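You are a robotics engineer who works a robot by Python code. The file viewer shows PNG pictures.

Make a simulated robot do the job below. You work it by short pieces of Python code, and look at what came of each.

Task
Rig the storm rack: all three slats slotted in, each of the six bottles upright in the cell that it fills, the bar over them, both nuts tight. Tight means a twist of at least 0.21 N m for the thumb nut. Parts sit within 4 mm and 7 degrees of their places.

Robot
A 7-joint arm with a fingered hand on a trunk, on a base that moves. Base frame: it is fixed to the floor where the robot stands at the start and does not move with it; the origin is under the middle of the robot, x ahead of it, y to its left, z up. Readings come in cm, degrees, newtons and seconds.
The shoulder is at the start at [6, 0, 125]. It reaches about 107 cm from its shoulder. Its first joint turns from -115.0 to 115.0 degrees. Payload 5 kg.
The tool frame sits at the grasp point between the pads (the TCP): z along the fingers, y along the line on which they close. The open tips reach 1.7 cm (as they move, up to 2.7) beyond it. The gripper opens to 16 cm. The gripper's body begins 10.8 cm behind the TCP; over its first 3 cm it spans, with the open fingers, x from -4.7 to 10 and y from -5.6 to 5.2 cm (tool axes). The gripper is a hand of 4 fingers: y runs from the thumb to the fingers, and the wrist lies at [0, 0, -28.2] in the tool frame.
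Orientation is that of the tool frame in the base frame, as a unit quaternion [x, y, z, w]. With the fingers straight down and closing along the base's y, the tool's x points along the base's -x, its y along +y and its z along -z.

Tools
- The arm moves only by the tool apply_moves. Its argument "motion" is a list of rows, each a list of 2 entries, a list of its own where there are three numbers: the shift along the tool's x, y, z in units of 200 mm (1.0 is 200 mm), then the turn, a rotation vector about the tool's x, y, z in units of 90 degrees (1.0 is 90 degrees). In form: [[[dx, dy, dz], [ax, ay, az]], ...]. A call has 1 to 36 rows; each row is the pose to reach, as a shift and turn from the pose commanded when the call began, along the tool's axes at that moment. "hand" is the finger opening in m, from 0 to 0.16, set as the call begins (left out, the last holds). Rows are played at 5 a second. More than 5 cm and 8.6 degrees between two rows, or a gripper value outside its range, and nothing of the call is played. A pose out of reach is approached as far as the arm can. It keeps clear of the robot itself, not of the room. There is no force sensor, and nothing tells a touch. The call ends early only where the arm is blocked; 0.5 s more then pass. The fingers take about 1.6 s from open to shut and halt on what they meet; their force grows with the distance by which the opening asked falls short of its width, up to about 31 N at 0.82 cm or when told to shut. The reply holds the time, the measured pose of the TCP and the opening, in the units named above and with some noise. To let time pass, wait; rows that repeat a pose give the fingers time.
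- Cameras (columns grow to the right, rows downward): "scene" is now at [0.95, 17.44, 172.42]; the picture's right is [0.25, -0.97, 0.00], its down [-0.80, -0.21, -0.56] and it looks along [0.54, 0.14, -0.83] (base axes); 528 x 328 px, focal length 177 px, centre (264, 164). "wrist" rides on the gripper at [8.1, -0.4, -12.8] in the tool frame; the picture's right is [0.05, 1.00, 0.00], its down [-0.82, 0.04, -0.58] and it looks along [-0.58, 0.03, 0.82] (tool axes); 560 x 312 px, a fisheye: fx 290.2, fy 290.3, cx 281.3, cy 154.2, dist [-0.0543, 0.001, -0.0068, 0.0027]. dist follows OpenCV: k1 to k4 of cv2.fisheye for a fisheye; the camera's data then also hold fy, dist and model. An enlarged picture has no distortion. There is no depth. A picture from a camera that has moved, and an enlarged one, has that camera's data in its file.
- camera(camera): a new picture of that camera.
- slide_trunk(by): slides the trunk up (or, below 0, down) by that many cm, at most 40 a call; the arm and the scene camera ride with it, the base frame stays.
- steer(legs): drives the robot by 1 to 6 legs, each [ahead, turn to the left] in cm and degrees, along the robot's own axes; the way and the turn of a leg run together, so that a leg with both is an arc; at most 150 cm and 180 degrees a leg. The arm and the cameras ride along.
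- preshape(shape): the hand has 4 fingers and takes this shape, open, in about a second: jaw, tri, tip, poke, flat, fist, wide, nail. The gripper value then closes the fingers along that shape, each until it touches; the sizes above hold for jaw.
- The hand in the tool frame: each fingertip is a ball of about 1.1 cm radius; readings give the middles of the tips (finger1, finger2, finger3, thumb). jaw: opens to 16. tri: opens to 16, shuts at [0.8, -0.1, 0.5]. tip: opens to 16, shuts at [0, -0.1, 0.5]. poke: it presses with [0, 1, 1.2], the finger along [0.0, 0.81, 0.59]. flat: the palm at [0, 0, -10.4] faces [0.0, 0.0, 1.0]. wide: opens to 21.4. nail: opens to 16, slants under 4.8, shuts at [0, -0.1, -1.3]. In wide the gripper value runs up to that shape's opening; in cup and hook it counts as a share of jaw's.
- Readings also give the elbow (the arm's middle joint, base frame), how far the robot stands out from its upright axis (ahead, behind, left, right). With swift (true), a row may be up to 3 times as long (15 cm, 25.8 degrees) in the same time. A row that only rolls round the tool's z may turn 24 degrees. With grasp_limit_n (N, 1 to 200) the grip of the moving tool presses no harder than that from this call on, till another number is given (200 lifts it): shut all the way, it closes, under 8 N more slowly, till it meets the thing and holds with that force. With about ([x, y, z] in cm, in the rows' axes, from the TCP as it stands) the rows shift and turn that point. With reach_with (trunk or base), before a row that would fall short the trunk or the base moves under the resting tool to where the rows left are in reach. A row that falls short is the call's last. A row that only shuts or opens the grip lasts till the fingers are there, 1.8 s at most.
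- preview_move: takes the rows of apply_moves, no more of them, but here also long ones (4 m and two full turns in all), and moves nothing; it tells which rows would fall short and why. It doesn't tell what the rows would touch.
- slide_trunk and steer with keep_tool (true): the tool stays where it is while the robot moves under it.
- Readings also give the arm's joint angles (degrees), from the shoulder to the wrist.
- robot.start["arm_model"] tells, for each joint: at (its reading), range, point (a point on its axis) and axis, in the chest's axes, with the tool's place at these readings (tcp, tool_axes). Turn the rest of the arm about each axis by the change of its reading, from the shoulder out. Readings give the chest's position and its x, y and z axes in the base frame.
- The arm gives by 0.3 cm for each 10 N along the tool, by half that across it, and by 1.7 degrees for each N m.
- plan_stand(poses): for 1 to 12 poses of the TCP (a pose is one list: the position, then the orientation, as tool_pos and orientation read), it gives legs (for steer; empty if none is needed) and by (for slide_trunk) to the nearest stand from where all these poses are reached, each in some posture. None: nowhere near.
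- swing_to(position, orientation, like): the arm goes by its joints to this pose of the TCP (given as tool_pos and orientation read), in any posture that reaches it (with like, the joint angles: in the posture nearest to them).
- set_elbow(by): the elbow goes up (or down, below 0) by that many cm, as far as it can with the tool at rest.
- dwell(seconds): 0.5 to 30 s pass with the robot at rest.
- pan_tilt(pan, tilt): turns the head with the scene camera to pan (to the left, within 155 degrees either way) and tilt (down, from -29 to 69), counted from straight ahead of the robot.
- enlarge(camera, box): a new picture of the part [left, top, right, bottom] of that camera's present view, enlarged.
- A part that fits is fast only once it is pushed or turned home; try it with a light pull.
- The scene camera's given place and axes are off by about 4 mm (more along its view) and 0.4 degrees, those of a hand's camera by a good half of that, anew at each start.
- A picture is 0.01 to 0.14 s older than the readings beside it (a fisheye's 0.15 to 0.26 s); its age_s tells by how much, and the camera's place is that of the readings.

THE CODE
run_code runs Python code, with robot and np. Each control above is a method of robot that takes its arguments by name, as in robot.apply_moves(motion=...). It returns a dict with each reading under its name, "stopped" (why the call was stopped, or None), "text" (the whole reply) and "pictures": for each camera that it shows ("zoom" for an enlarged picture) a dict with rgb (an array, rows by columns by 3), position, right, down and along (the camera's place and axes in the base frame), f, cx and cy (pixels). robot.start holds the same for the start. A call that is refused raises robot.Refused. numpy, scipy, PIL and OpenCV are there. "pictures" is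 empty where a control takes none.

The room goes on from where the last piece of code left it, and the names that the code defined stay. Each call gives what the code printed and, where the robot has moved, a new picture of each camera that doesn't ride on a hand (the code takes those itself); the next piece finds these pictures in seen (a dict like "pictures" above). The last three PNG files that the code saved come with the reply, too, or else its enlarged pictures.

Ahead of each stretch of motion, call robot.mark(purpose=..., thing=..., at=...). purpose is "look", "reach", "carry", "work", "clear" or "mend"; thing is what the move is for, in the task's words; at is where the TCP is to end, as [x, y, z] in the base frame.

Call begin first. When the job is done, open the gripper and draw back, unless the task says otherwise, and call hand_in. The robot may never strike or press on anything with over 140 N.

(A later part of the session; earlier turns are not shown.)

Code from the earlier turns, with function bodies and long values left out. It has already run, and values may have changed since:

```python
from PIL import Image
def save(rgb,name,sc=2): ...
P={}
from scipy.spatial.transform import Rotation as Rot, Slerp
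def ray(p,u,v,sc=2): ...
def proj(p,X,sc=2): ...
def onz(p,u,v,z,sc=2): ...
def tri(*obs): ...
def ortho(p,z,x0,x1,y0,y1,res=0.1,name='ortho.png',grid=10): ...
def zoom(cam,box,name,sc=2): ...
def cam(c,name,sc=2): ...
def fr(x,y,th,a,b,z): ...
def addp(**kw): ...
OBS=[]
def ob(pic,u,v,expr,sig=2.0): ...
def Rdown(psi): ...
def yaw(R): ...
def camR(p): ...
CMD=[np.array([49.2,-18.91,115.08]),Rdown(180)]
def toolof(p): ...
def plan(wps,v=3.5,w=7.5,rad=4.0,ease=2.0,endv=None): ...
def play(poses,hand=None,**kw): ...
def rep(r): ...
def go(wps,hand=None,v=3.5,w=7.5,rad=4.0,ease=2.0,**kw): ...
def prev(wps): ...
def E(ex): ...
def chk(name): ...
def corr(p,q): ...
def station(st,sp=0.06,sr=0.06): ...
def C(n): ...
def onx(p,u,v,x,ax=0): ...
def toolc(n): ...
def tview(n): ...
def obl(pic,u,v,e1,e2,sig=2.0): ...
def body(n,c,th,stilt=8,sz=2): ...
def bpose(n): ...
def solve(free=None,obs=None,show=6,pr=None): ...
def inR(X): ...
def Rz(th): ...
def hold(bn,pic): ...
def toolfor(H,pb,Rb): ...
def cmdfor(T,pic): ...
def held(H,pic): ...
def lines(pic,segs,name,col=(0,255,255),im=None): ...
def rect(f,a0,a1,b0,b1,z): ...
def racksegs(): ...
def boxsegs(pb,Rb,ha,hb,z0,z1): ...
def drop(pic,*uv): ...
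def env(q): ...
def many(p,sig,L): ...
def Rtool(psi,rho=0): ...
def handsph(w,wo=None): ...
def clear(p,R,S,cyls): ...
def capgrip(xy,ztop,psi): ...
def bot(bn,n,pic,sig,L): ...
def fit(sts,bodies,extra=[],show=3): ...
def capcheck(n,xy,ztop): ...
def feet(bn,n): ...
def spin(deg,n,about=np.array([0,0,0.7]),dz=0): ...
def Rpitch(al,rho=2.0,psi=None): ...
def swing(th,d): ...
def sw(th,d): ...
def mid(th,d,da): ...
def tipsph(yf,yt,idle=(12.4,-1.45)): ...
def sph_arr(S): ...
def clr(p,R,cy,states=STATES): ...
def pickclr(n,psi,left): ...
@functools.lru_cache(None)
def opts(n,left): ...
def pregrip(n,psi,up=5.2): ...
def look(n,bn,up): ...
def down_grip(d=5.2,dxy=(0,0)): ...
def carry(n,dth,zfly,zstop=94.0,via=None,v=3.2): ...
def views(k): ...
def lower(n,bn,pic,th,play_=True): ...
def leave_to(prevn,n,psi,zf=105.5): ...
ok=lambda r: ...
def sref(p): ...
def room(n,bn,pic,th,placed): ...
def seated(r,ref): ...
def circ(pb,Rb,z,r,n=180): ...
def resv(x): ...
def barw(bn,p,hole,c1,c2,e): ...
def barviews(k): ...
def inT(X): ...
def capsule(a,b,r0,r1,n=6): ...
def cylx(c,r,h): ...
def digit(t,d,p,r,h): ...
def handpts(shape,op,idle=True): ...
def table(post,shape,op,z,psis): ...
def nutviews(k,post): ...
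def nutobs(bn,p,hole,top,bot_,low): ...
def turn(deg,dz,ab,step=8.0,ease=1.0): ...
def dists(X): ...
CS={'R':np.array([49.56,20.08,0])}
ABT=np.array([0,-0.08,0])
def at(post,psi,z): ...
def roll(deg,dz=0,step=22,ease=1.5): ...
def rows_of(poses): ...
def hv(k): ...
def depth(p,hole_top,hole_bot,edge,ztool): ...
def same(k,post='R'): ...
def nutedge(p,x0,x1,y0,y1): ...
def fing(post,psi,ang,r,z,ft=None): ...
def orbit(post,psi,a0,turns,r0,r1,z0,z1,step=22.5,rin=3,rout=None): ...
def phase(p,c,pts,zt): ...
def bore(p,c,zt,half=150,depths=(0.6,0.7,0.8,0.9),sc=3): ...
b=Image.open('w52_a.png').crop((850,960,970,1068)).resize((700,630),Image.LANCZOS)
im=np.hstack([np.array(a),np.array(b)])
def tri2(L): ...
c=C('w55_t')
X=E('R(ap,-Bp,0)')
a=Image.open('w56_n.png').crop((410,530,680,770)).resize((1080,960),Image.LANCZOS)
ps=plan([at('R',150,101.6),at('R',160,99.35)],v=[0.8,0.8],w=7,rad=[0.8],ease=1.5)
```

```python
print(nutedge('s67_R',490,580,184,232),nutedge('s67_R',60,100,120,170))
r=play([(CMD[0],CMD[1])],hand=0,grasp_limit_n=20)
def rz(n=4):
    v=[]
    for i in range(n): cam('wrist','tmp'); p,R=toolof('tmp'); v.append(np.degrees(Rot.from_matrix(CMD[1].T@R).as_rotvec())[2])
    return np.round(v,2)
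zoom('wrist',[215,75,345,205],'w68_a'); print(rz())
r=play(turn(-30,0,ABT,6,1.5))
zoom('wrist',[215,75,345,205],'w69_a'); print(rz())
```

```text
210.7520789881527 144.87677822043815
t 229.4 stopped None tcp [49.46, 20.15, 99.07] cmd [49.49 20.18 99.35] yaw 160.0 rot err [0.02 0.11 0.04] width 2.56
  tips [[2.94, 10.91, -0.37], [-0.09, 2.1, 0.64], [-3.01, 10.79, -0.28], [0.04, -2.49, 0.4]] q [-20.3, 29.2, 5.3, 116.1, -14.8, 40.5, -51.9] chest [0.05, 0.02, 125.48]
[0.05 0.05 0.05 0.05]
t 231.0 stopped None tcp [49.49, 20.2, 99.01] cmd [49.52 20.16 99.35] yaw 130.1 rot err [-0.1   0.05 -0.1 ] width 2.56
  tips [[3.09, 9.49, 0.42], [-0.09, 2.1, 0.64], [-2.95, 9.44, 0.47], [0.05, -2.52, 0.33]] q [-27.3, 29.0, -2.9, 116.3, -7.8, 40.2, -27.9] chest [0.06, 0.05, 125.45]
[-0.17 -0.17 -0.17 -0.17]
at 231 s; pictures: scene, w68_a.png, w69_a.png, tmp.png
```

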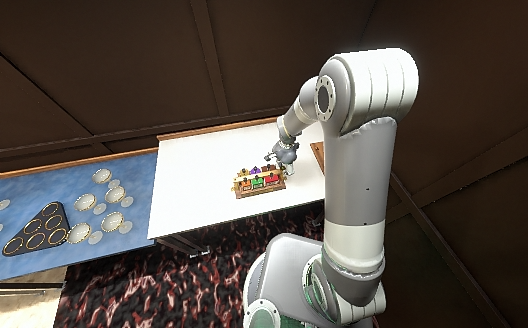

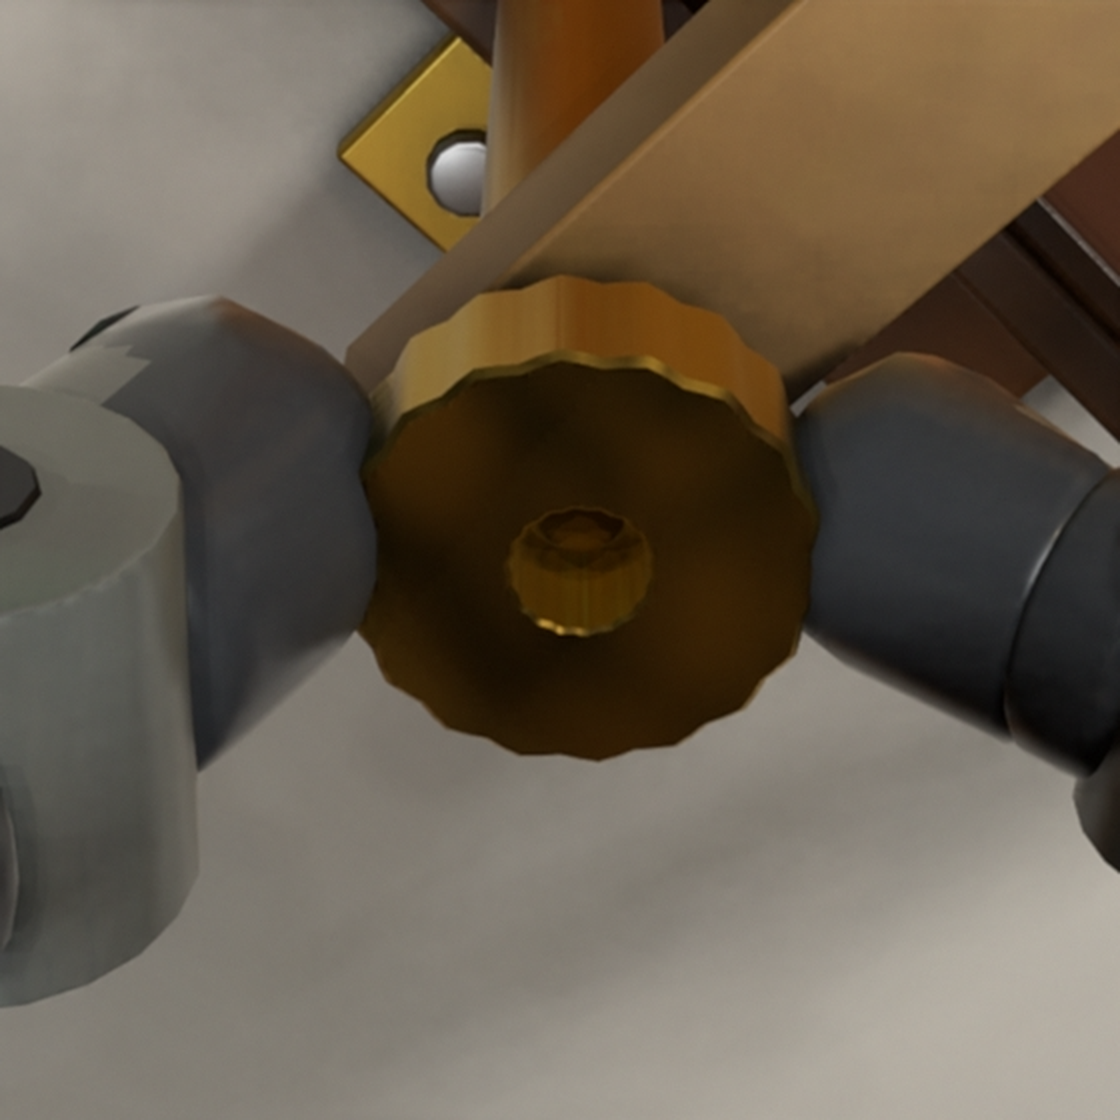

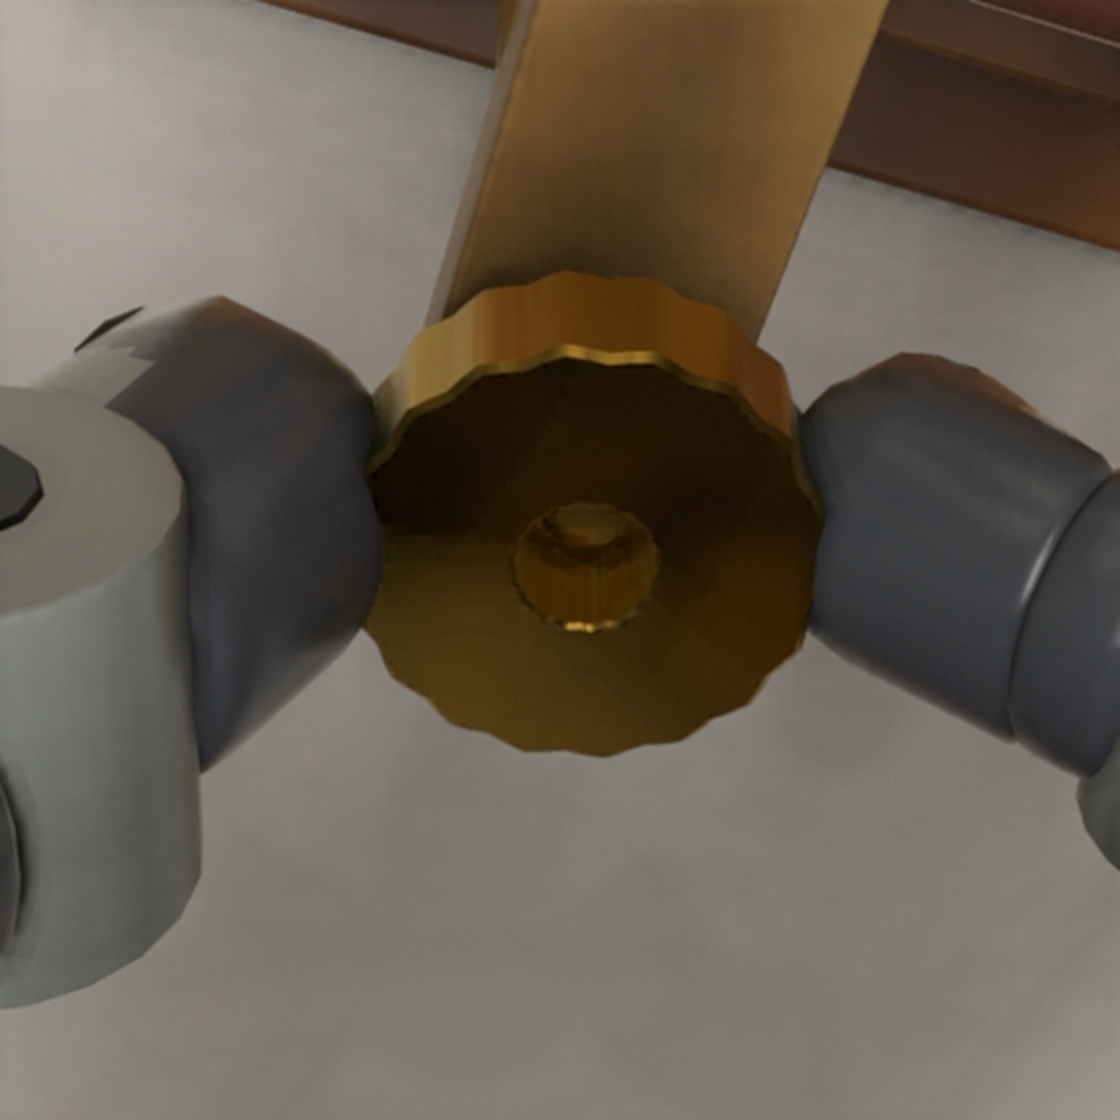

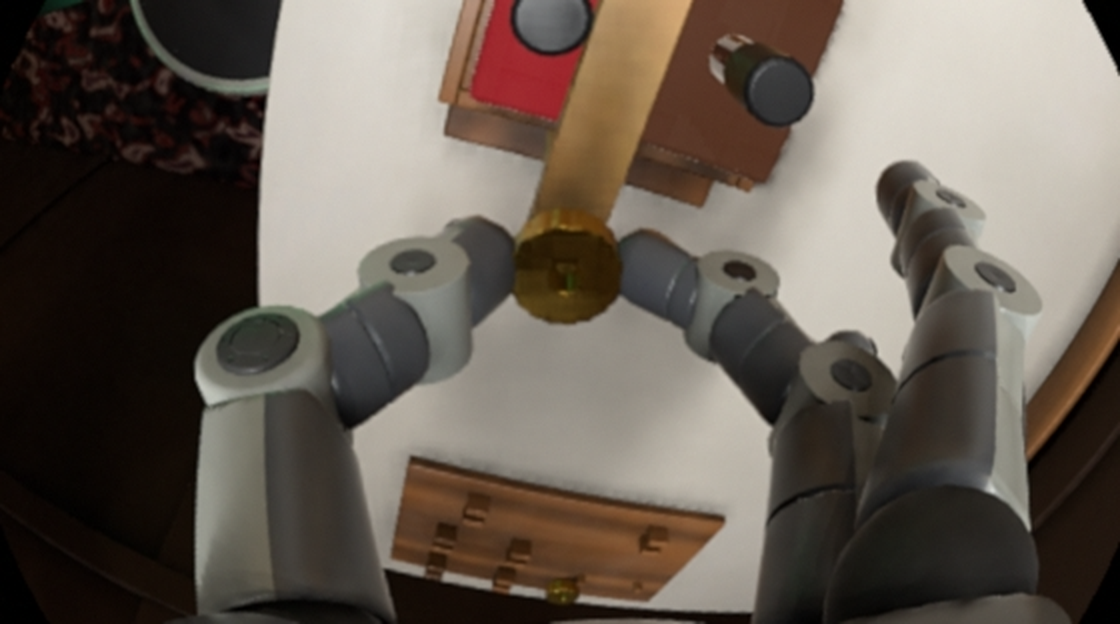

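```python
def feel(k):
    zoom('wrist',[215,75,345,205],'w%d_a'%k); p,R=toolof('w%d_a'%k); print('wind-up by camera pose',np.degrees(Rot.from_matrix(CMD[1].T@R).as_rotvec()).round(2))
r=play(turn(-70,-0.02,ABT,12,1.5)); feel(70)
```

```text
t 232.9 stopped None tcp [49.46, 19.9, 98.95] cmd [49.53 20.07 99.33] yaw 60.4 rot err [ 0.17 -0.3  -0.41] width 2.56
  tips [[3.09, 9.49, 0.42], [-0.09, 2.1, 0.64], [-2.95, 9.44, 0.47], [0.05, -2.52, 0.33]] q [-41.4, 30.6, -19.6, 116.0, 5.8, 42.3, 29.3] chest [0.07, 0.0, 125.45]
wind-up by camera pose [ 0.32 -0.35 -0.42]
at 233 s; pictures: scene, w70_a.png
```

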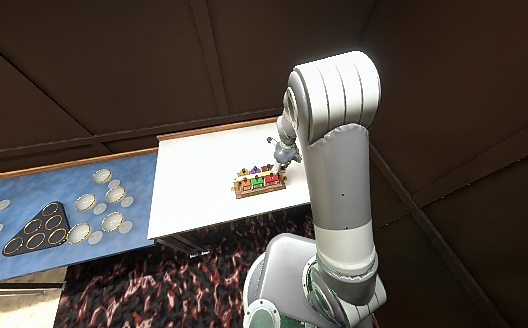

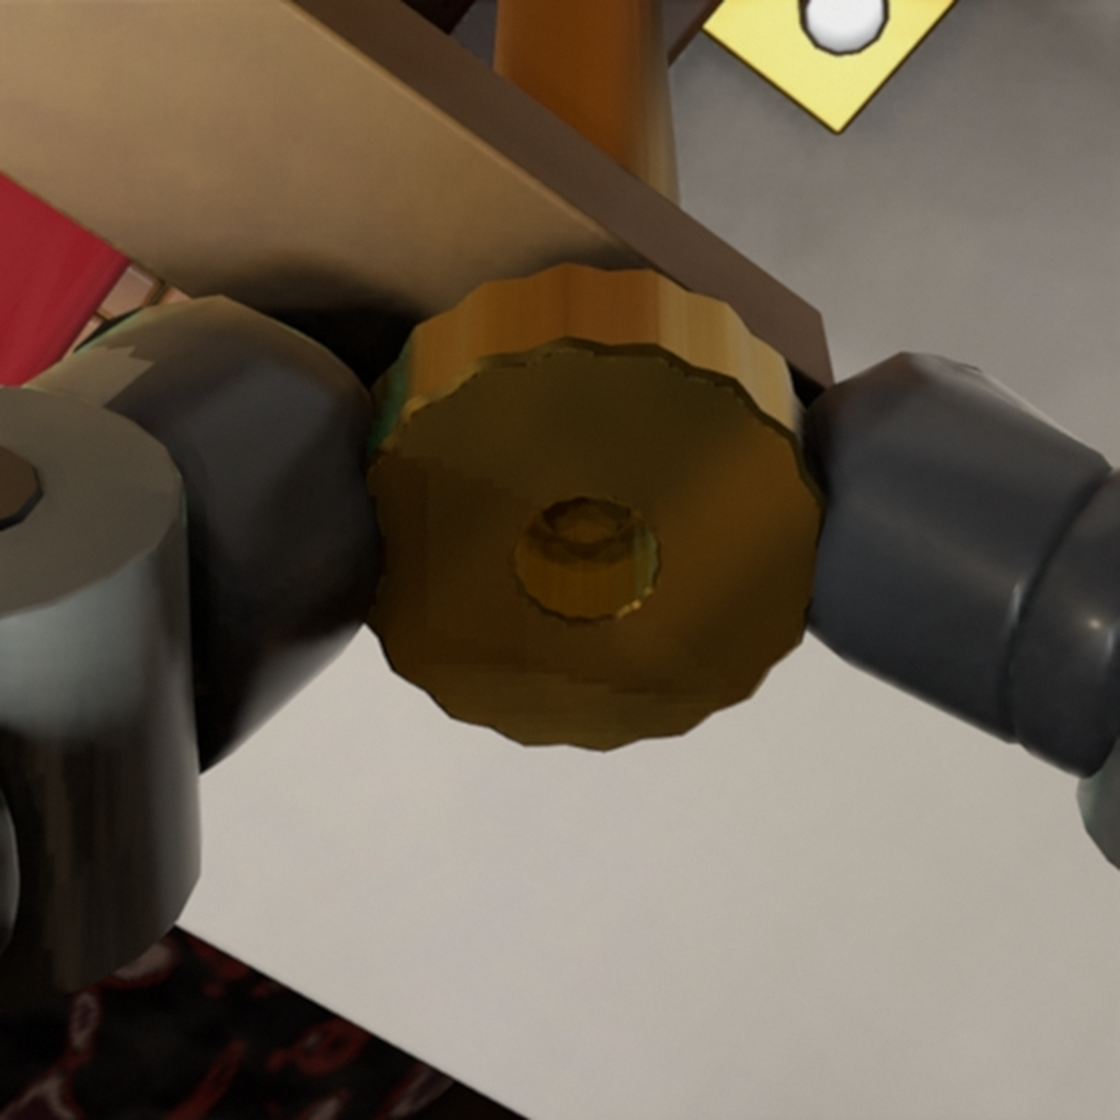

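```python
r=play(turn(-40,0.05,ABT,8,1.5)); feel(71)
```

```text
t 234.5 stopped None tcp [47.62, 19.47, 98.88] cmd [49.49 20.03 99.38] yaw 20.6 rot err [ 0.32 -1.81 -0.62] width 1.72
  tips [[3.09, 9.49, 0.42], [0.0, 1.06, 0.31], [-2.95, 9.44, 0.47], [0.01, -1.69, 0.17]] q [-50.8, 32.8, -30.9, 117.3, 15.1, 45.5, 59.5] chest [-0.37, -0.24, 125.44]
wind-up by camera pose [ 0.36 -1.92 -0.69]
at 235 s; pictures: scene, w71_a.png
```

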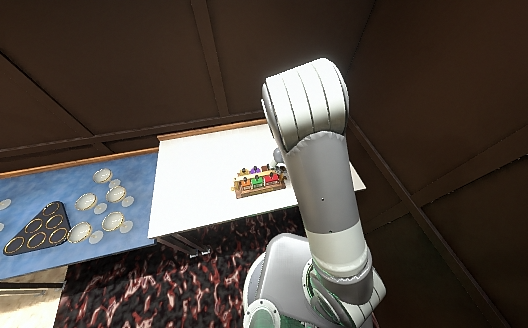

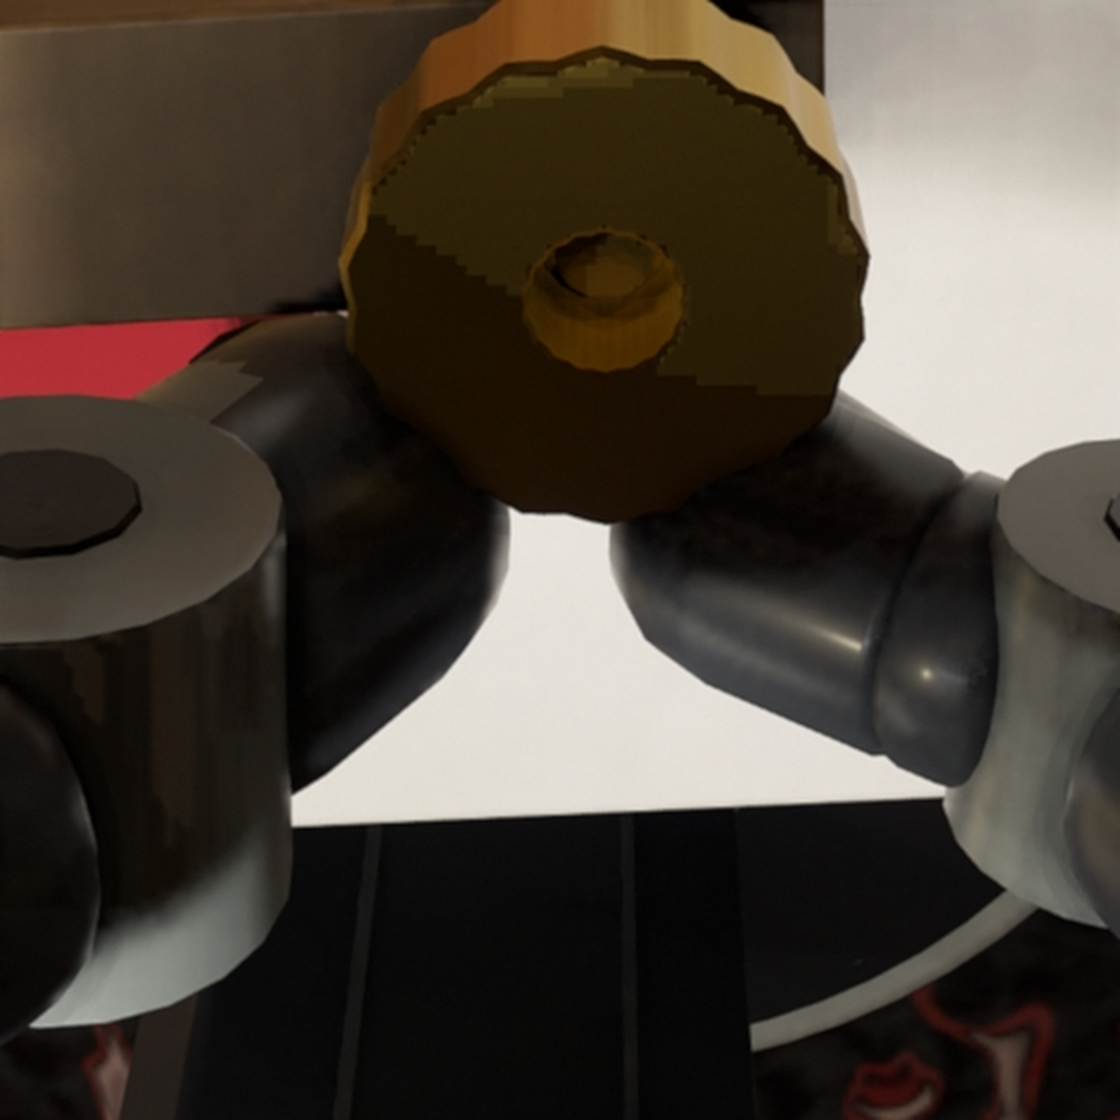

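```python
robot.mark(purpose='mend',thing='thumb nut',at=[47.3,19.3,99.5])
d=np.array([47.62,19.47,0])-CMD[0]*[1,1,0]; d=d*1.2; p=CMD[0].copy(); R=CMD[1].copy()
r=play([(p+d*0.35,R),(p+d*0.75,R),(p+d+[0,0,0.2],R),(p+d+[0,0,0.3],R)])
cam('wrist','w72'); zoom('wrist',[215,45,345,175],'w72_a'); station('w72',0.1,0.1); chk('w72')
```

```text
t 235.9 stopped None tcp [47.34, 19.22, 99.44] cmd [47.25 19.36 99.68] yaw 20.0 rot err [-0.02  0.11 -0.04] width 0.44
  tips [[2.93, 12.22, -1.14], [-0.06, 0.81, 0.59], [-2.94, 12.0, -1.12], [-0.05, -1.82, 0.39]] q [-52.5, 30.2, -31.8, 120.4, 15.8, 42.2, 61.3] chest [-0.13, 0.07, 125.38]
tool from cam [47.4  19.47 99.53] minus cmd [ 0.15  0.11 -0.15] rot [ 0.11 -0.1  -0.02]
at 236 s; pictures: scene, w72.png, w72_a.png
```

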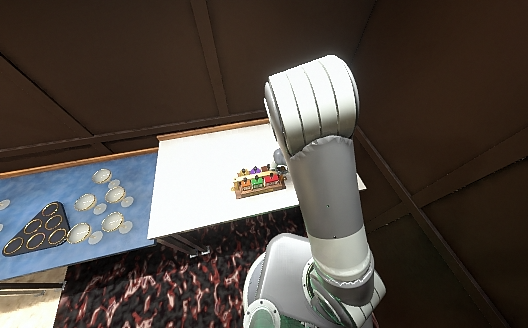

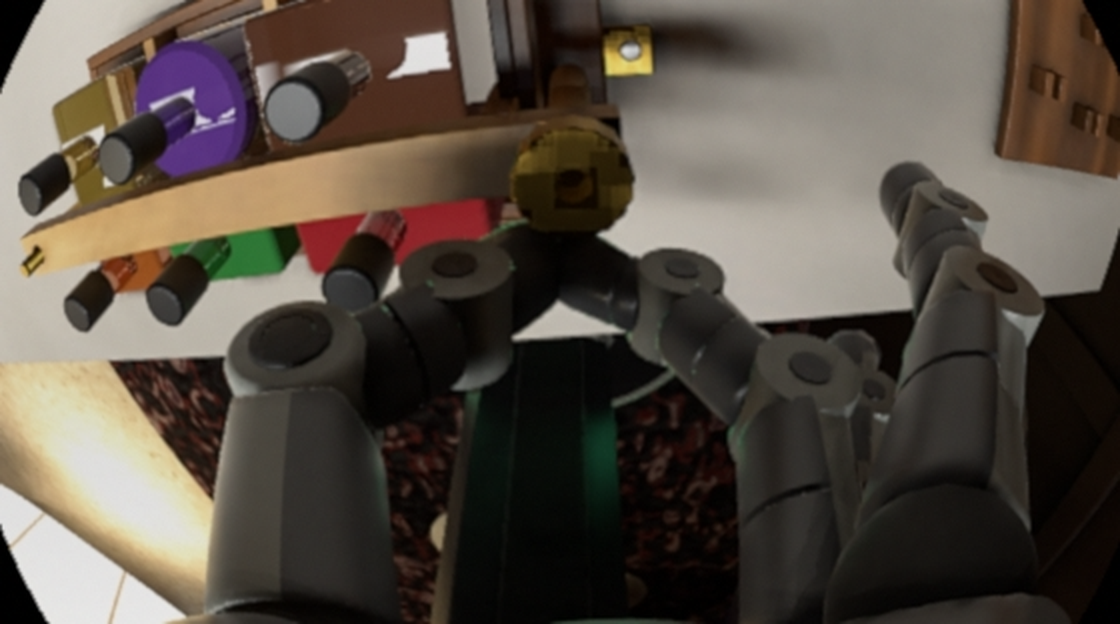

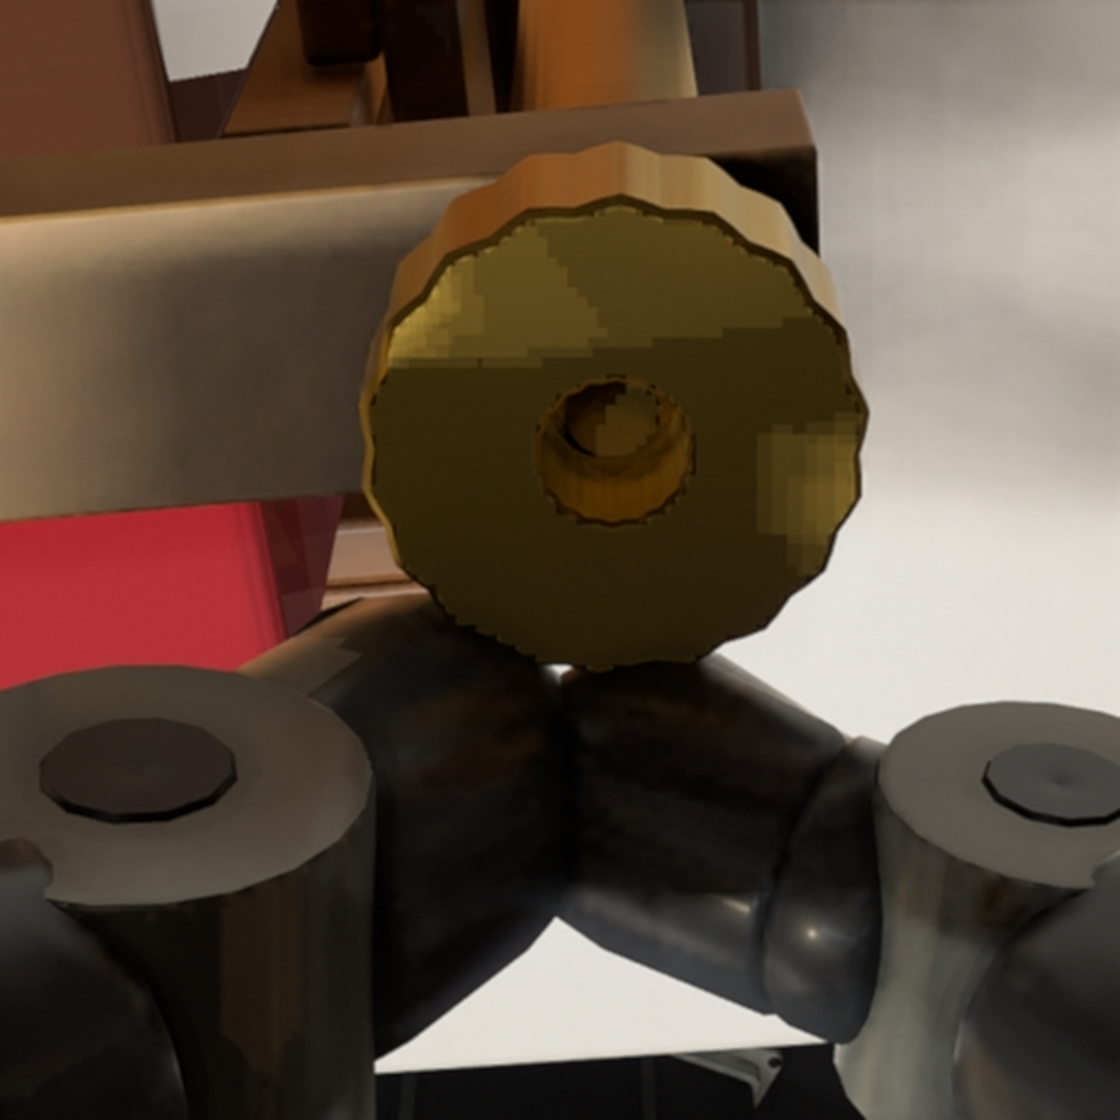

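```python
robot.mark(purpose='mend',thing='thumb nut',at=at('R',-25,99.3)[0].round(1).tolist())
ps=plan([(CMD[0]+[0,0,2.2],Rdown(12)),at('R',-20,101.7),at('R',-25,99.3)],v=[1.1,0.9,0.8],w=8,rad=[0.6,0.8],ease=1.5); print(len(ps))
r=play(ps,hand=3.8); feel(73)
```

```text
11
t 238.3 stopped None tcp [49.49, 19.93, 99.2] cmd [49.43 20.03 99.3 ] yaw 334.9 rot err [-0.19 -0.31  0.07] width 3.96
  tips [[2.93, 12.22, -1.14], [-0.01, 2.91, 0.61], [-2.99, 12.51, -1.41], [-0.03, -3.17, 0.38]] q [-59.4, 36.5, -42.0, 116.1, 24.3, 48.4, 96.3] chest [-0.12, 0.06, 125.37]
wind-up by camera pose [-0.09 -0.36 -0.03]
at 238 s; pictures: scene, w73_a.png
```

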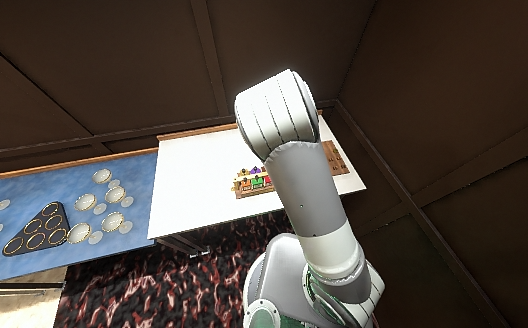

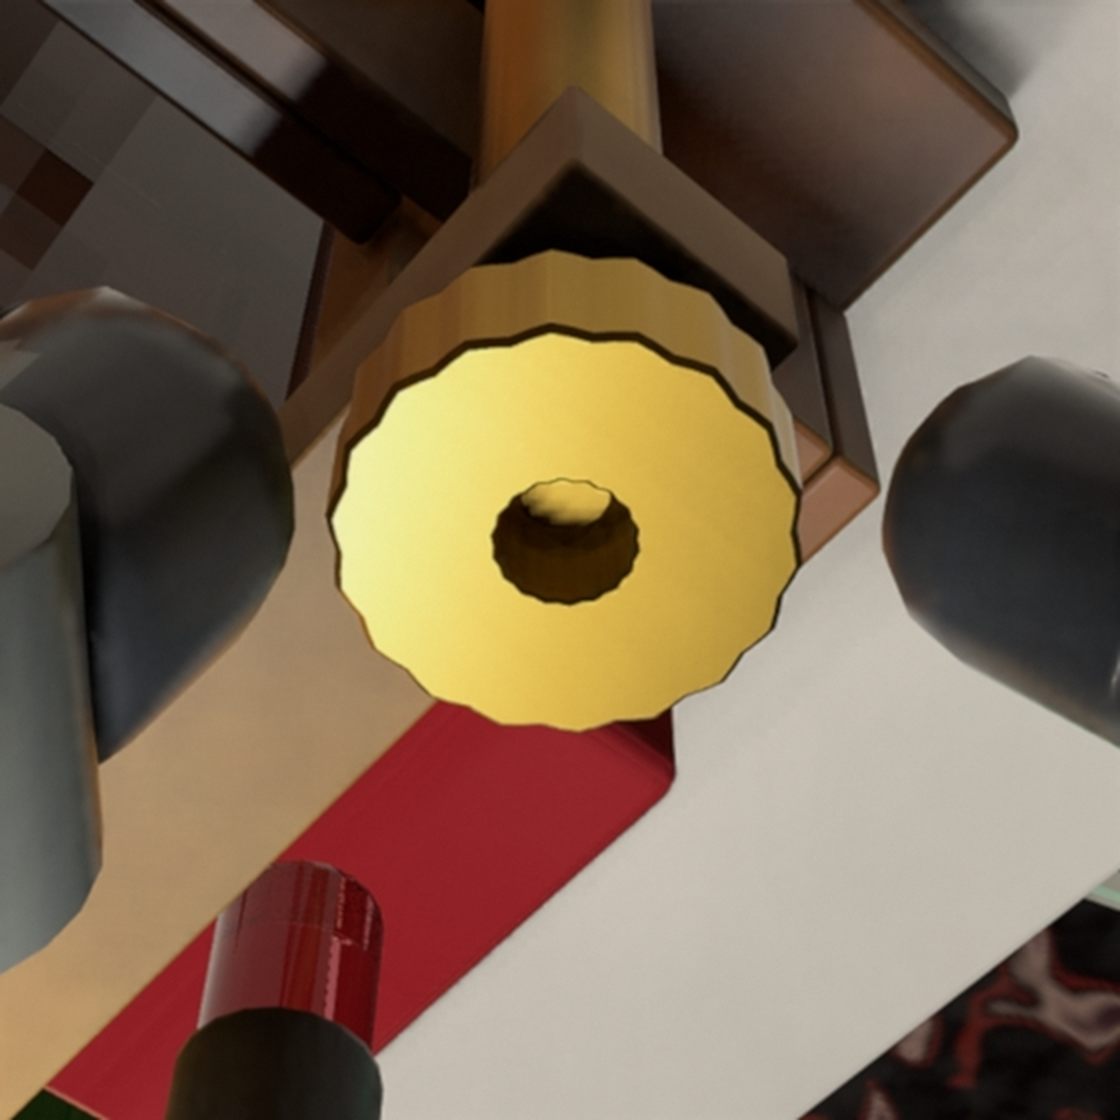

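```python
robot.mark(purpose='work',thing='thumb nut',at=CMD[0].round(1).tolist())
r=play([(CMD[0]+CMD[1]@[0.03,-0.05,0.08],CMD[1])]*2,hand=0,grasp_limit_n=14); feel(74)
r=play(turn(-12,0,ABT,4,1)+[turn(-12,0,ABT,4,1)[-1]]); feel(75)
```

```text
t 240.0 stopped None tcp [49.55, 20.08, 99.08] cmd [49.48 20.07 99.22] yaw 335.0 rot err [-0.16 -0.2  -0.04] width 2.73
  tips [[3.02, 10.75, -0.03], [-0.03, 2.21, 0.44], [-3.01, 10.66, -0.07], [0.01, -2.64, 0.33]] q [-59.3, 36.7, -41.8, 116.0, 24.5, 48.3, 96.3] chest [-0.13, 0.09, 125.37]
wind-up by camera pose [-0.13 -0.29 -0.12]
t 241.2 stopped None tcp [49.52, 20.1, 99.1] cmd [49.46 20.07 99.22] yaw 323.0 rot err [ 0.    0.   -0.02] width 2.71
  tips [[3.06, 9.45, 0.45], [-0.03, 2.21, 0.44], [-2.97, 9.53, 0.46], [0.04, -2.48, 0.46]] q [-62.0, 37.9, -45.0, 116.3, 27.2, 49.2, 106.0] chest [-0.11, 0.08, 125.37]
wind-up by camera pose [-0.05 -0.04 -0.08]
at 241 s; pictures: scene, w74_a.png, w75_a.png
```

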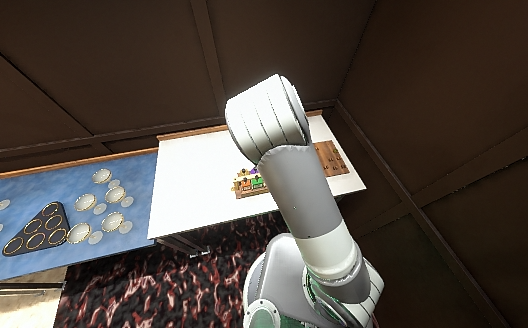

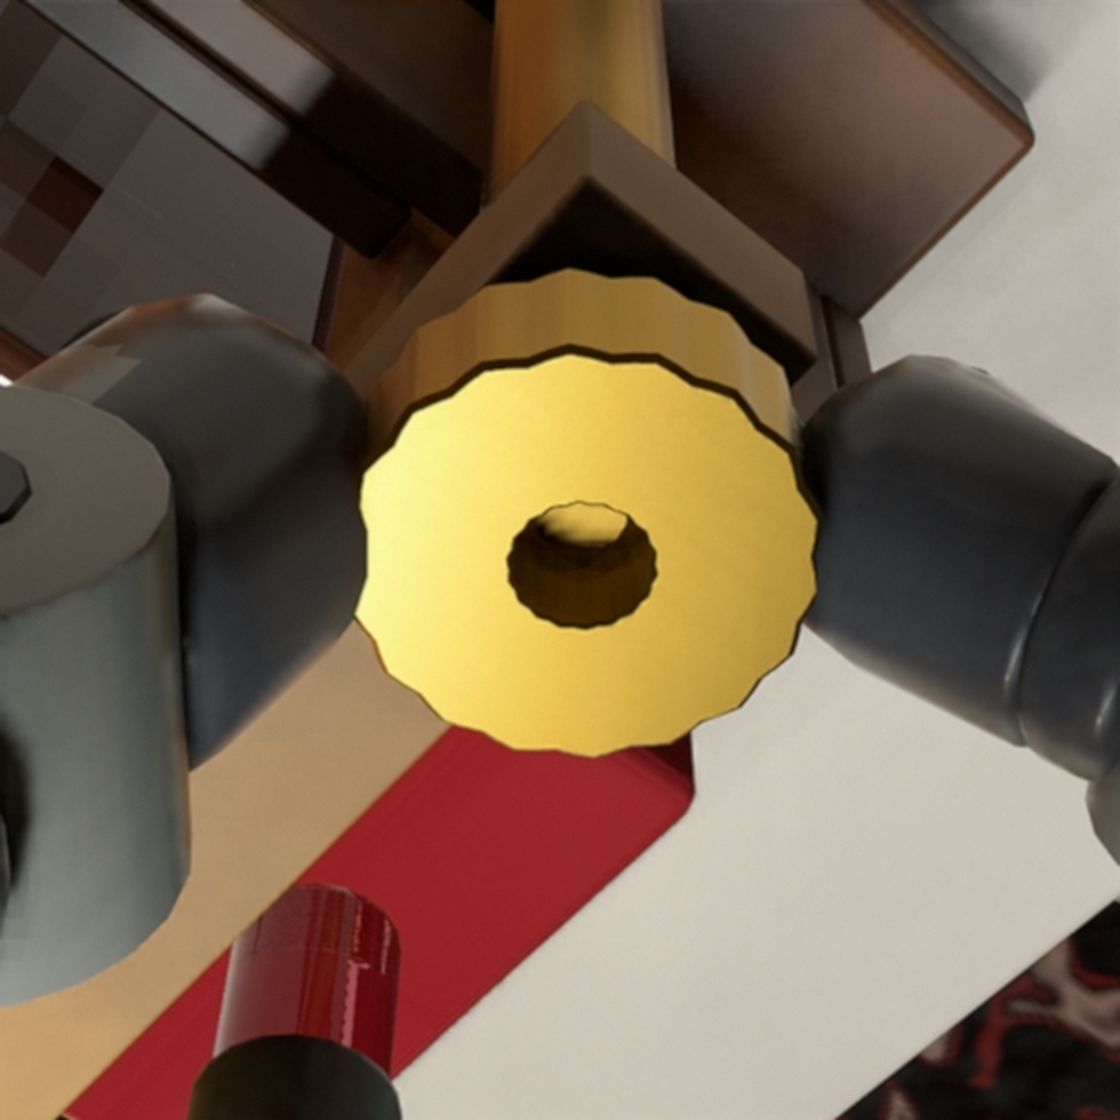

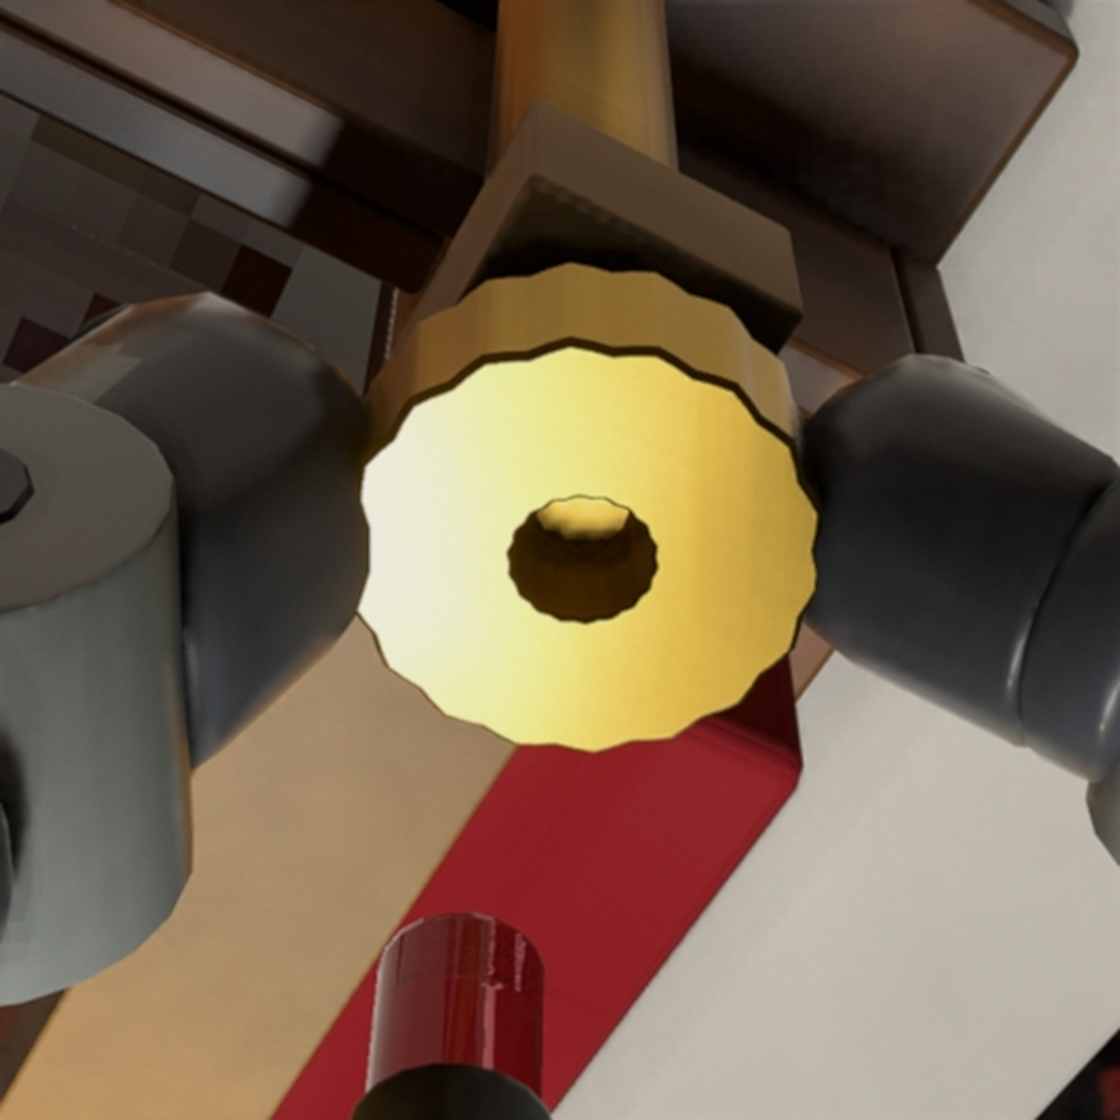

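```python
r=play(turn(-66,-0.02,ABT,13,1.5)); feel(76)
```

```text
t 242.9 stopped None tcp [49.41, 20.15, 98.94] cmd [49.43 20.16 99.2 ] yaw 257.0 rot err [-0.16  0.02 -0.02] width 2.65
  tips [[2.96, 9.41, 0.45], [-0.03, 2.21, 0.44], [-2.97, 9.53, 0.46], [0.04, -2.48, 0.46]] q [-73.0, 47.9, -60.6, 116.2, 39.6, 60.3, 157.3] chest [-0.13, 0.06, 125.38]
wind-up by camera pose [-0.05 -0.07 -0.06]
at 243 s; pictures: scene, w76_a.png
```

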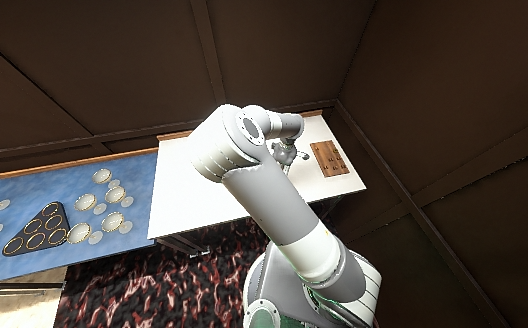

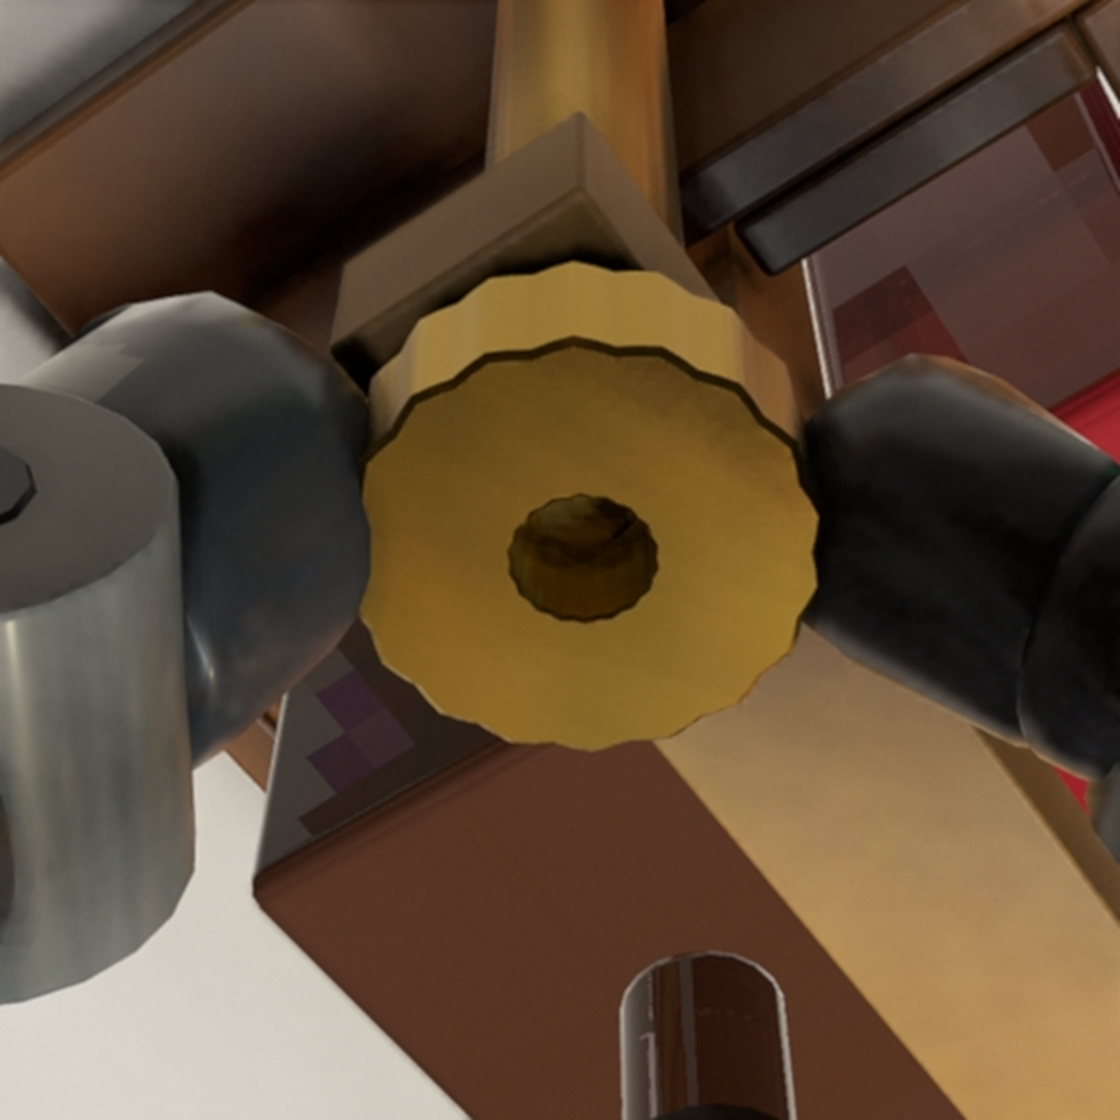

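```python
def wind(r):
    R=Rot.from_quat(r['orientation']).as_matrix(); e=np.degrees(Rot.from_matrix(CMD[1].T@R).as_rotvec()); return -e[2],np.linalg.norm((np.array(r['tool_pos'])-CMD[0])[:2])
def stroke(back,fwd,N,dz=-0.03,ab=ABT,op=3.8):
    h=[(CMD[0].copy(),CMD[1].copy())]
    play(h*2+turn(back,0,ab,22,1.5),hand=op)
    h=[(CMD[0].copy(),CMD[1].copy())]
    r=play(h*3+turn(-fwd,dz,ab,13,1.5),hand=0,grasp_limit_n=N)
    w,off=wind(r); print('   wind-up %.2f deg, off %.2f cm'%(w,off)); return r,w,off
r,w,off=stroke(91,91,14); feel(77)
if w<0.3 and off<0.35: r,w,off=stroke(91,91,14); feel(78)
```

```text
t 245.8 stopped None tcp [49.34, 19.96, 99.17] cmd [49.5  20.06 99.2 ] yaw 348.4 rot err [ 0.01  0.11 -0.41] width 3.8
  tips [[3.01, 11.93, -1.04], [0.08, 2.85, 0.6], [-3.0, 12.34, -1.38], [0.06, -3.12, 0.37]] q [-57.1, 35.0, -38.6, 116.6, 21.9, 46.2, 86.1] chest [-0.16, 0.09, 125.37]
t 249.4 stopped None tcp [49.38, 20.19, 99.09] cmd [49.43 20.16 99.17] yaw 256.8 rot err [0.09 0.07 0.24] width 2.59
  tips [[3.02, 9.52, 0.28], [0.03, 2.06, 0.64], [-3.01, 10.0, 0.28], [0.05, -2.6, 0.41]] q [-73.3, 48.0, -60.7, 116.4, 39.8, 60.0, 157.6] chest [-0.12, 0.07, 125.38]
   wind-up -0.24 deg, off 0.06 cm
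wind-up by camera pose [ 0.15 -0.04  0.13]
t 252.2 stopped None tcp [49.51, 19.92, 98.9] cmd [49.5  20.06 99.17] yaw 348.3 rot err [-0.09  0.24 -0.29] width 3.89
  tips [[3.01, 12.44, -1.43], [0.01, 2.83, 0.61], [-3.07, 12.38, -1.5], [-0.02, -3.22, 0.47]] q [-57.1, 35.3, -38.6, 116.5, 22.1, 46.1, 86.1] chest [-0.14, 0.06, 125.37]
t 255.8 stopped None tcp [49.42, 20.06, 98.88] cmd [49.43 20.16 99.14] yaw 256.8 rot err [-0.09 -0.07  0.24] width 2.53
  tips [[2.96, 9.58, 0.44], [0.0, 2.21, 0.65], [-3.03, 9.8, 0.3], [0.08, -2.45, 0.36]] q [-72.9, 48.0, -60.6, 116.4, 40.0, 60.2, 157.2] chest [-0.11, 0.09, 125.38]
   wind-up -0.24 deg, off 0.10 cm
wind-up by camera pose [-0.09 -0.2   0.14]
at 256 s; pictures: scene, w77_a.png, w78_a.png
```

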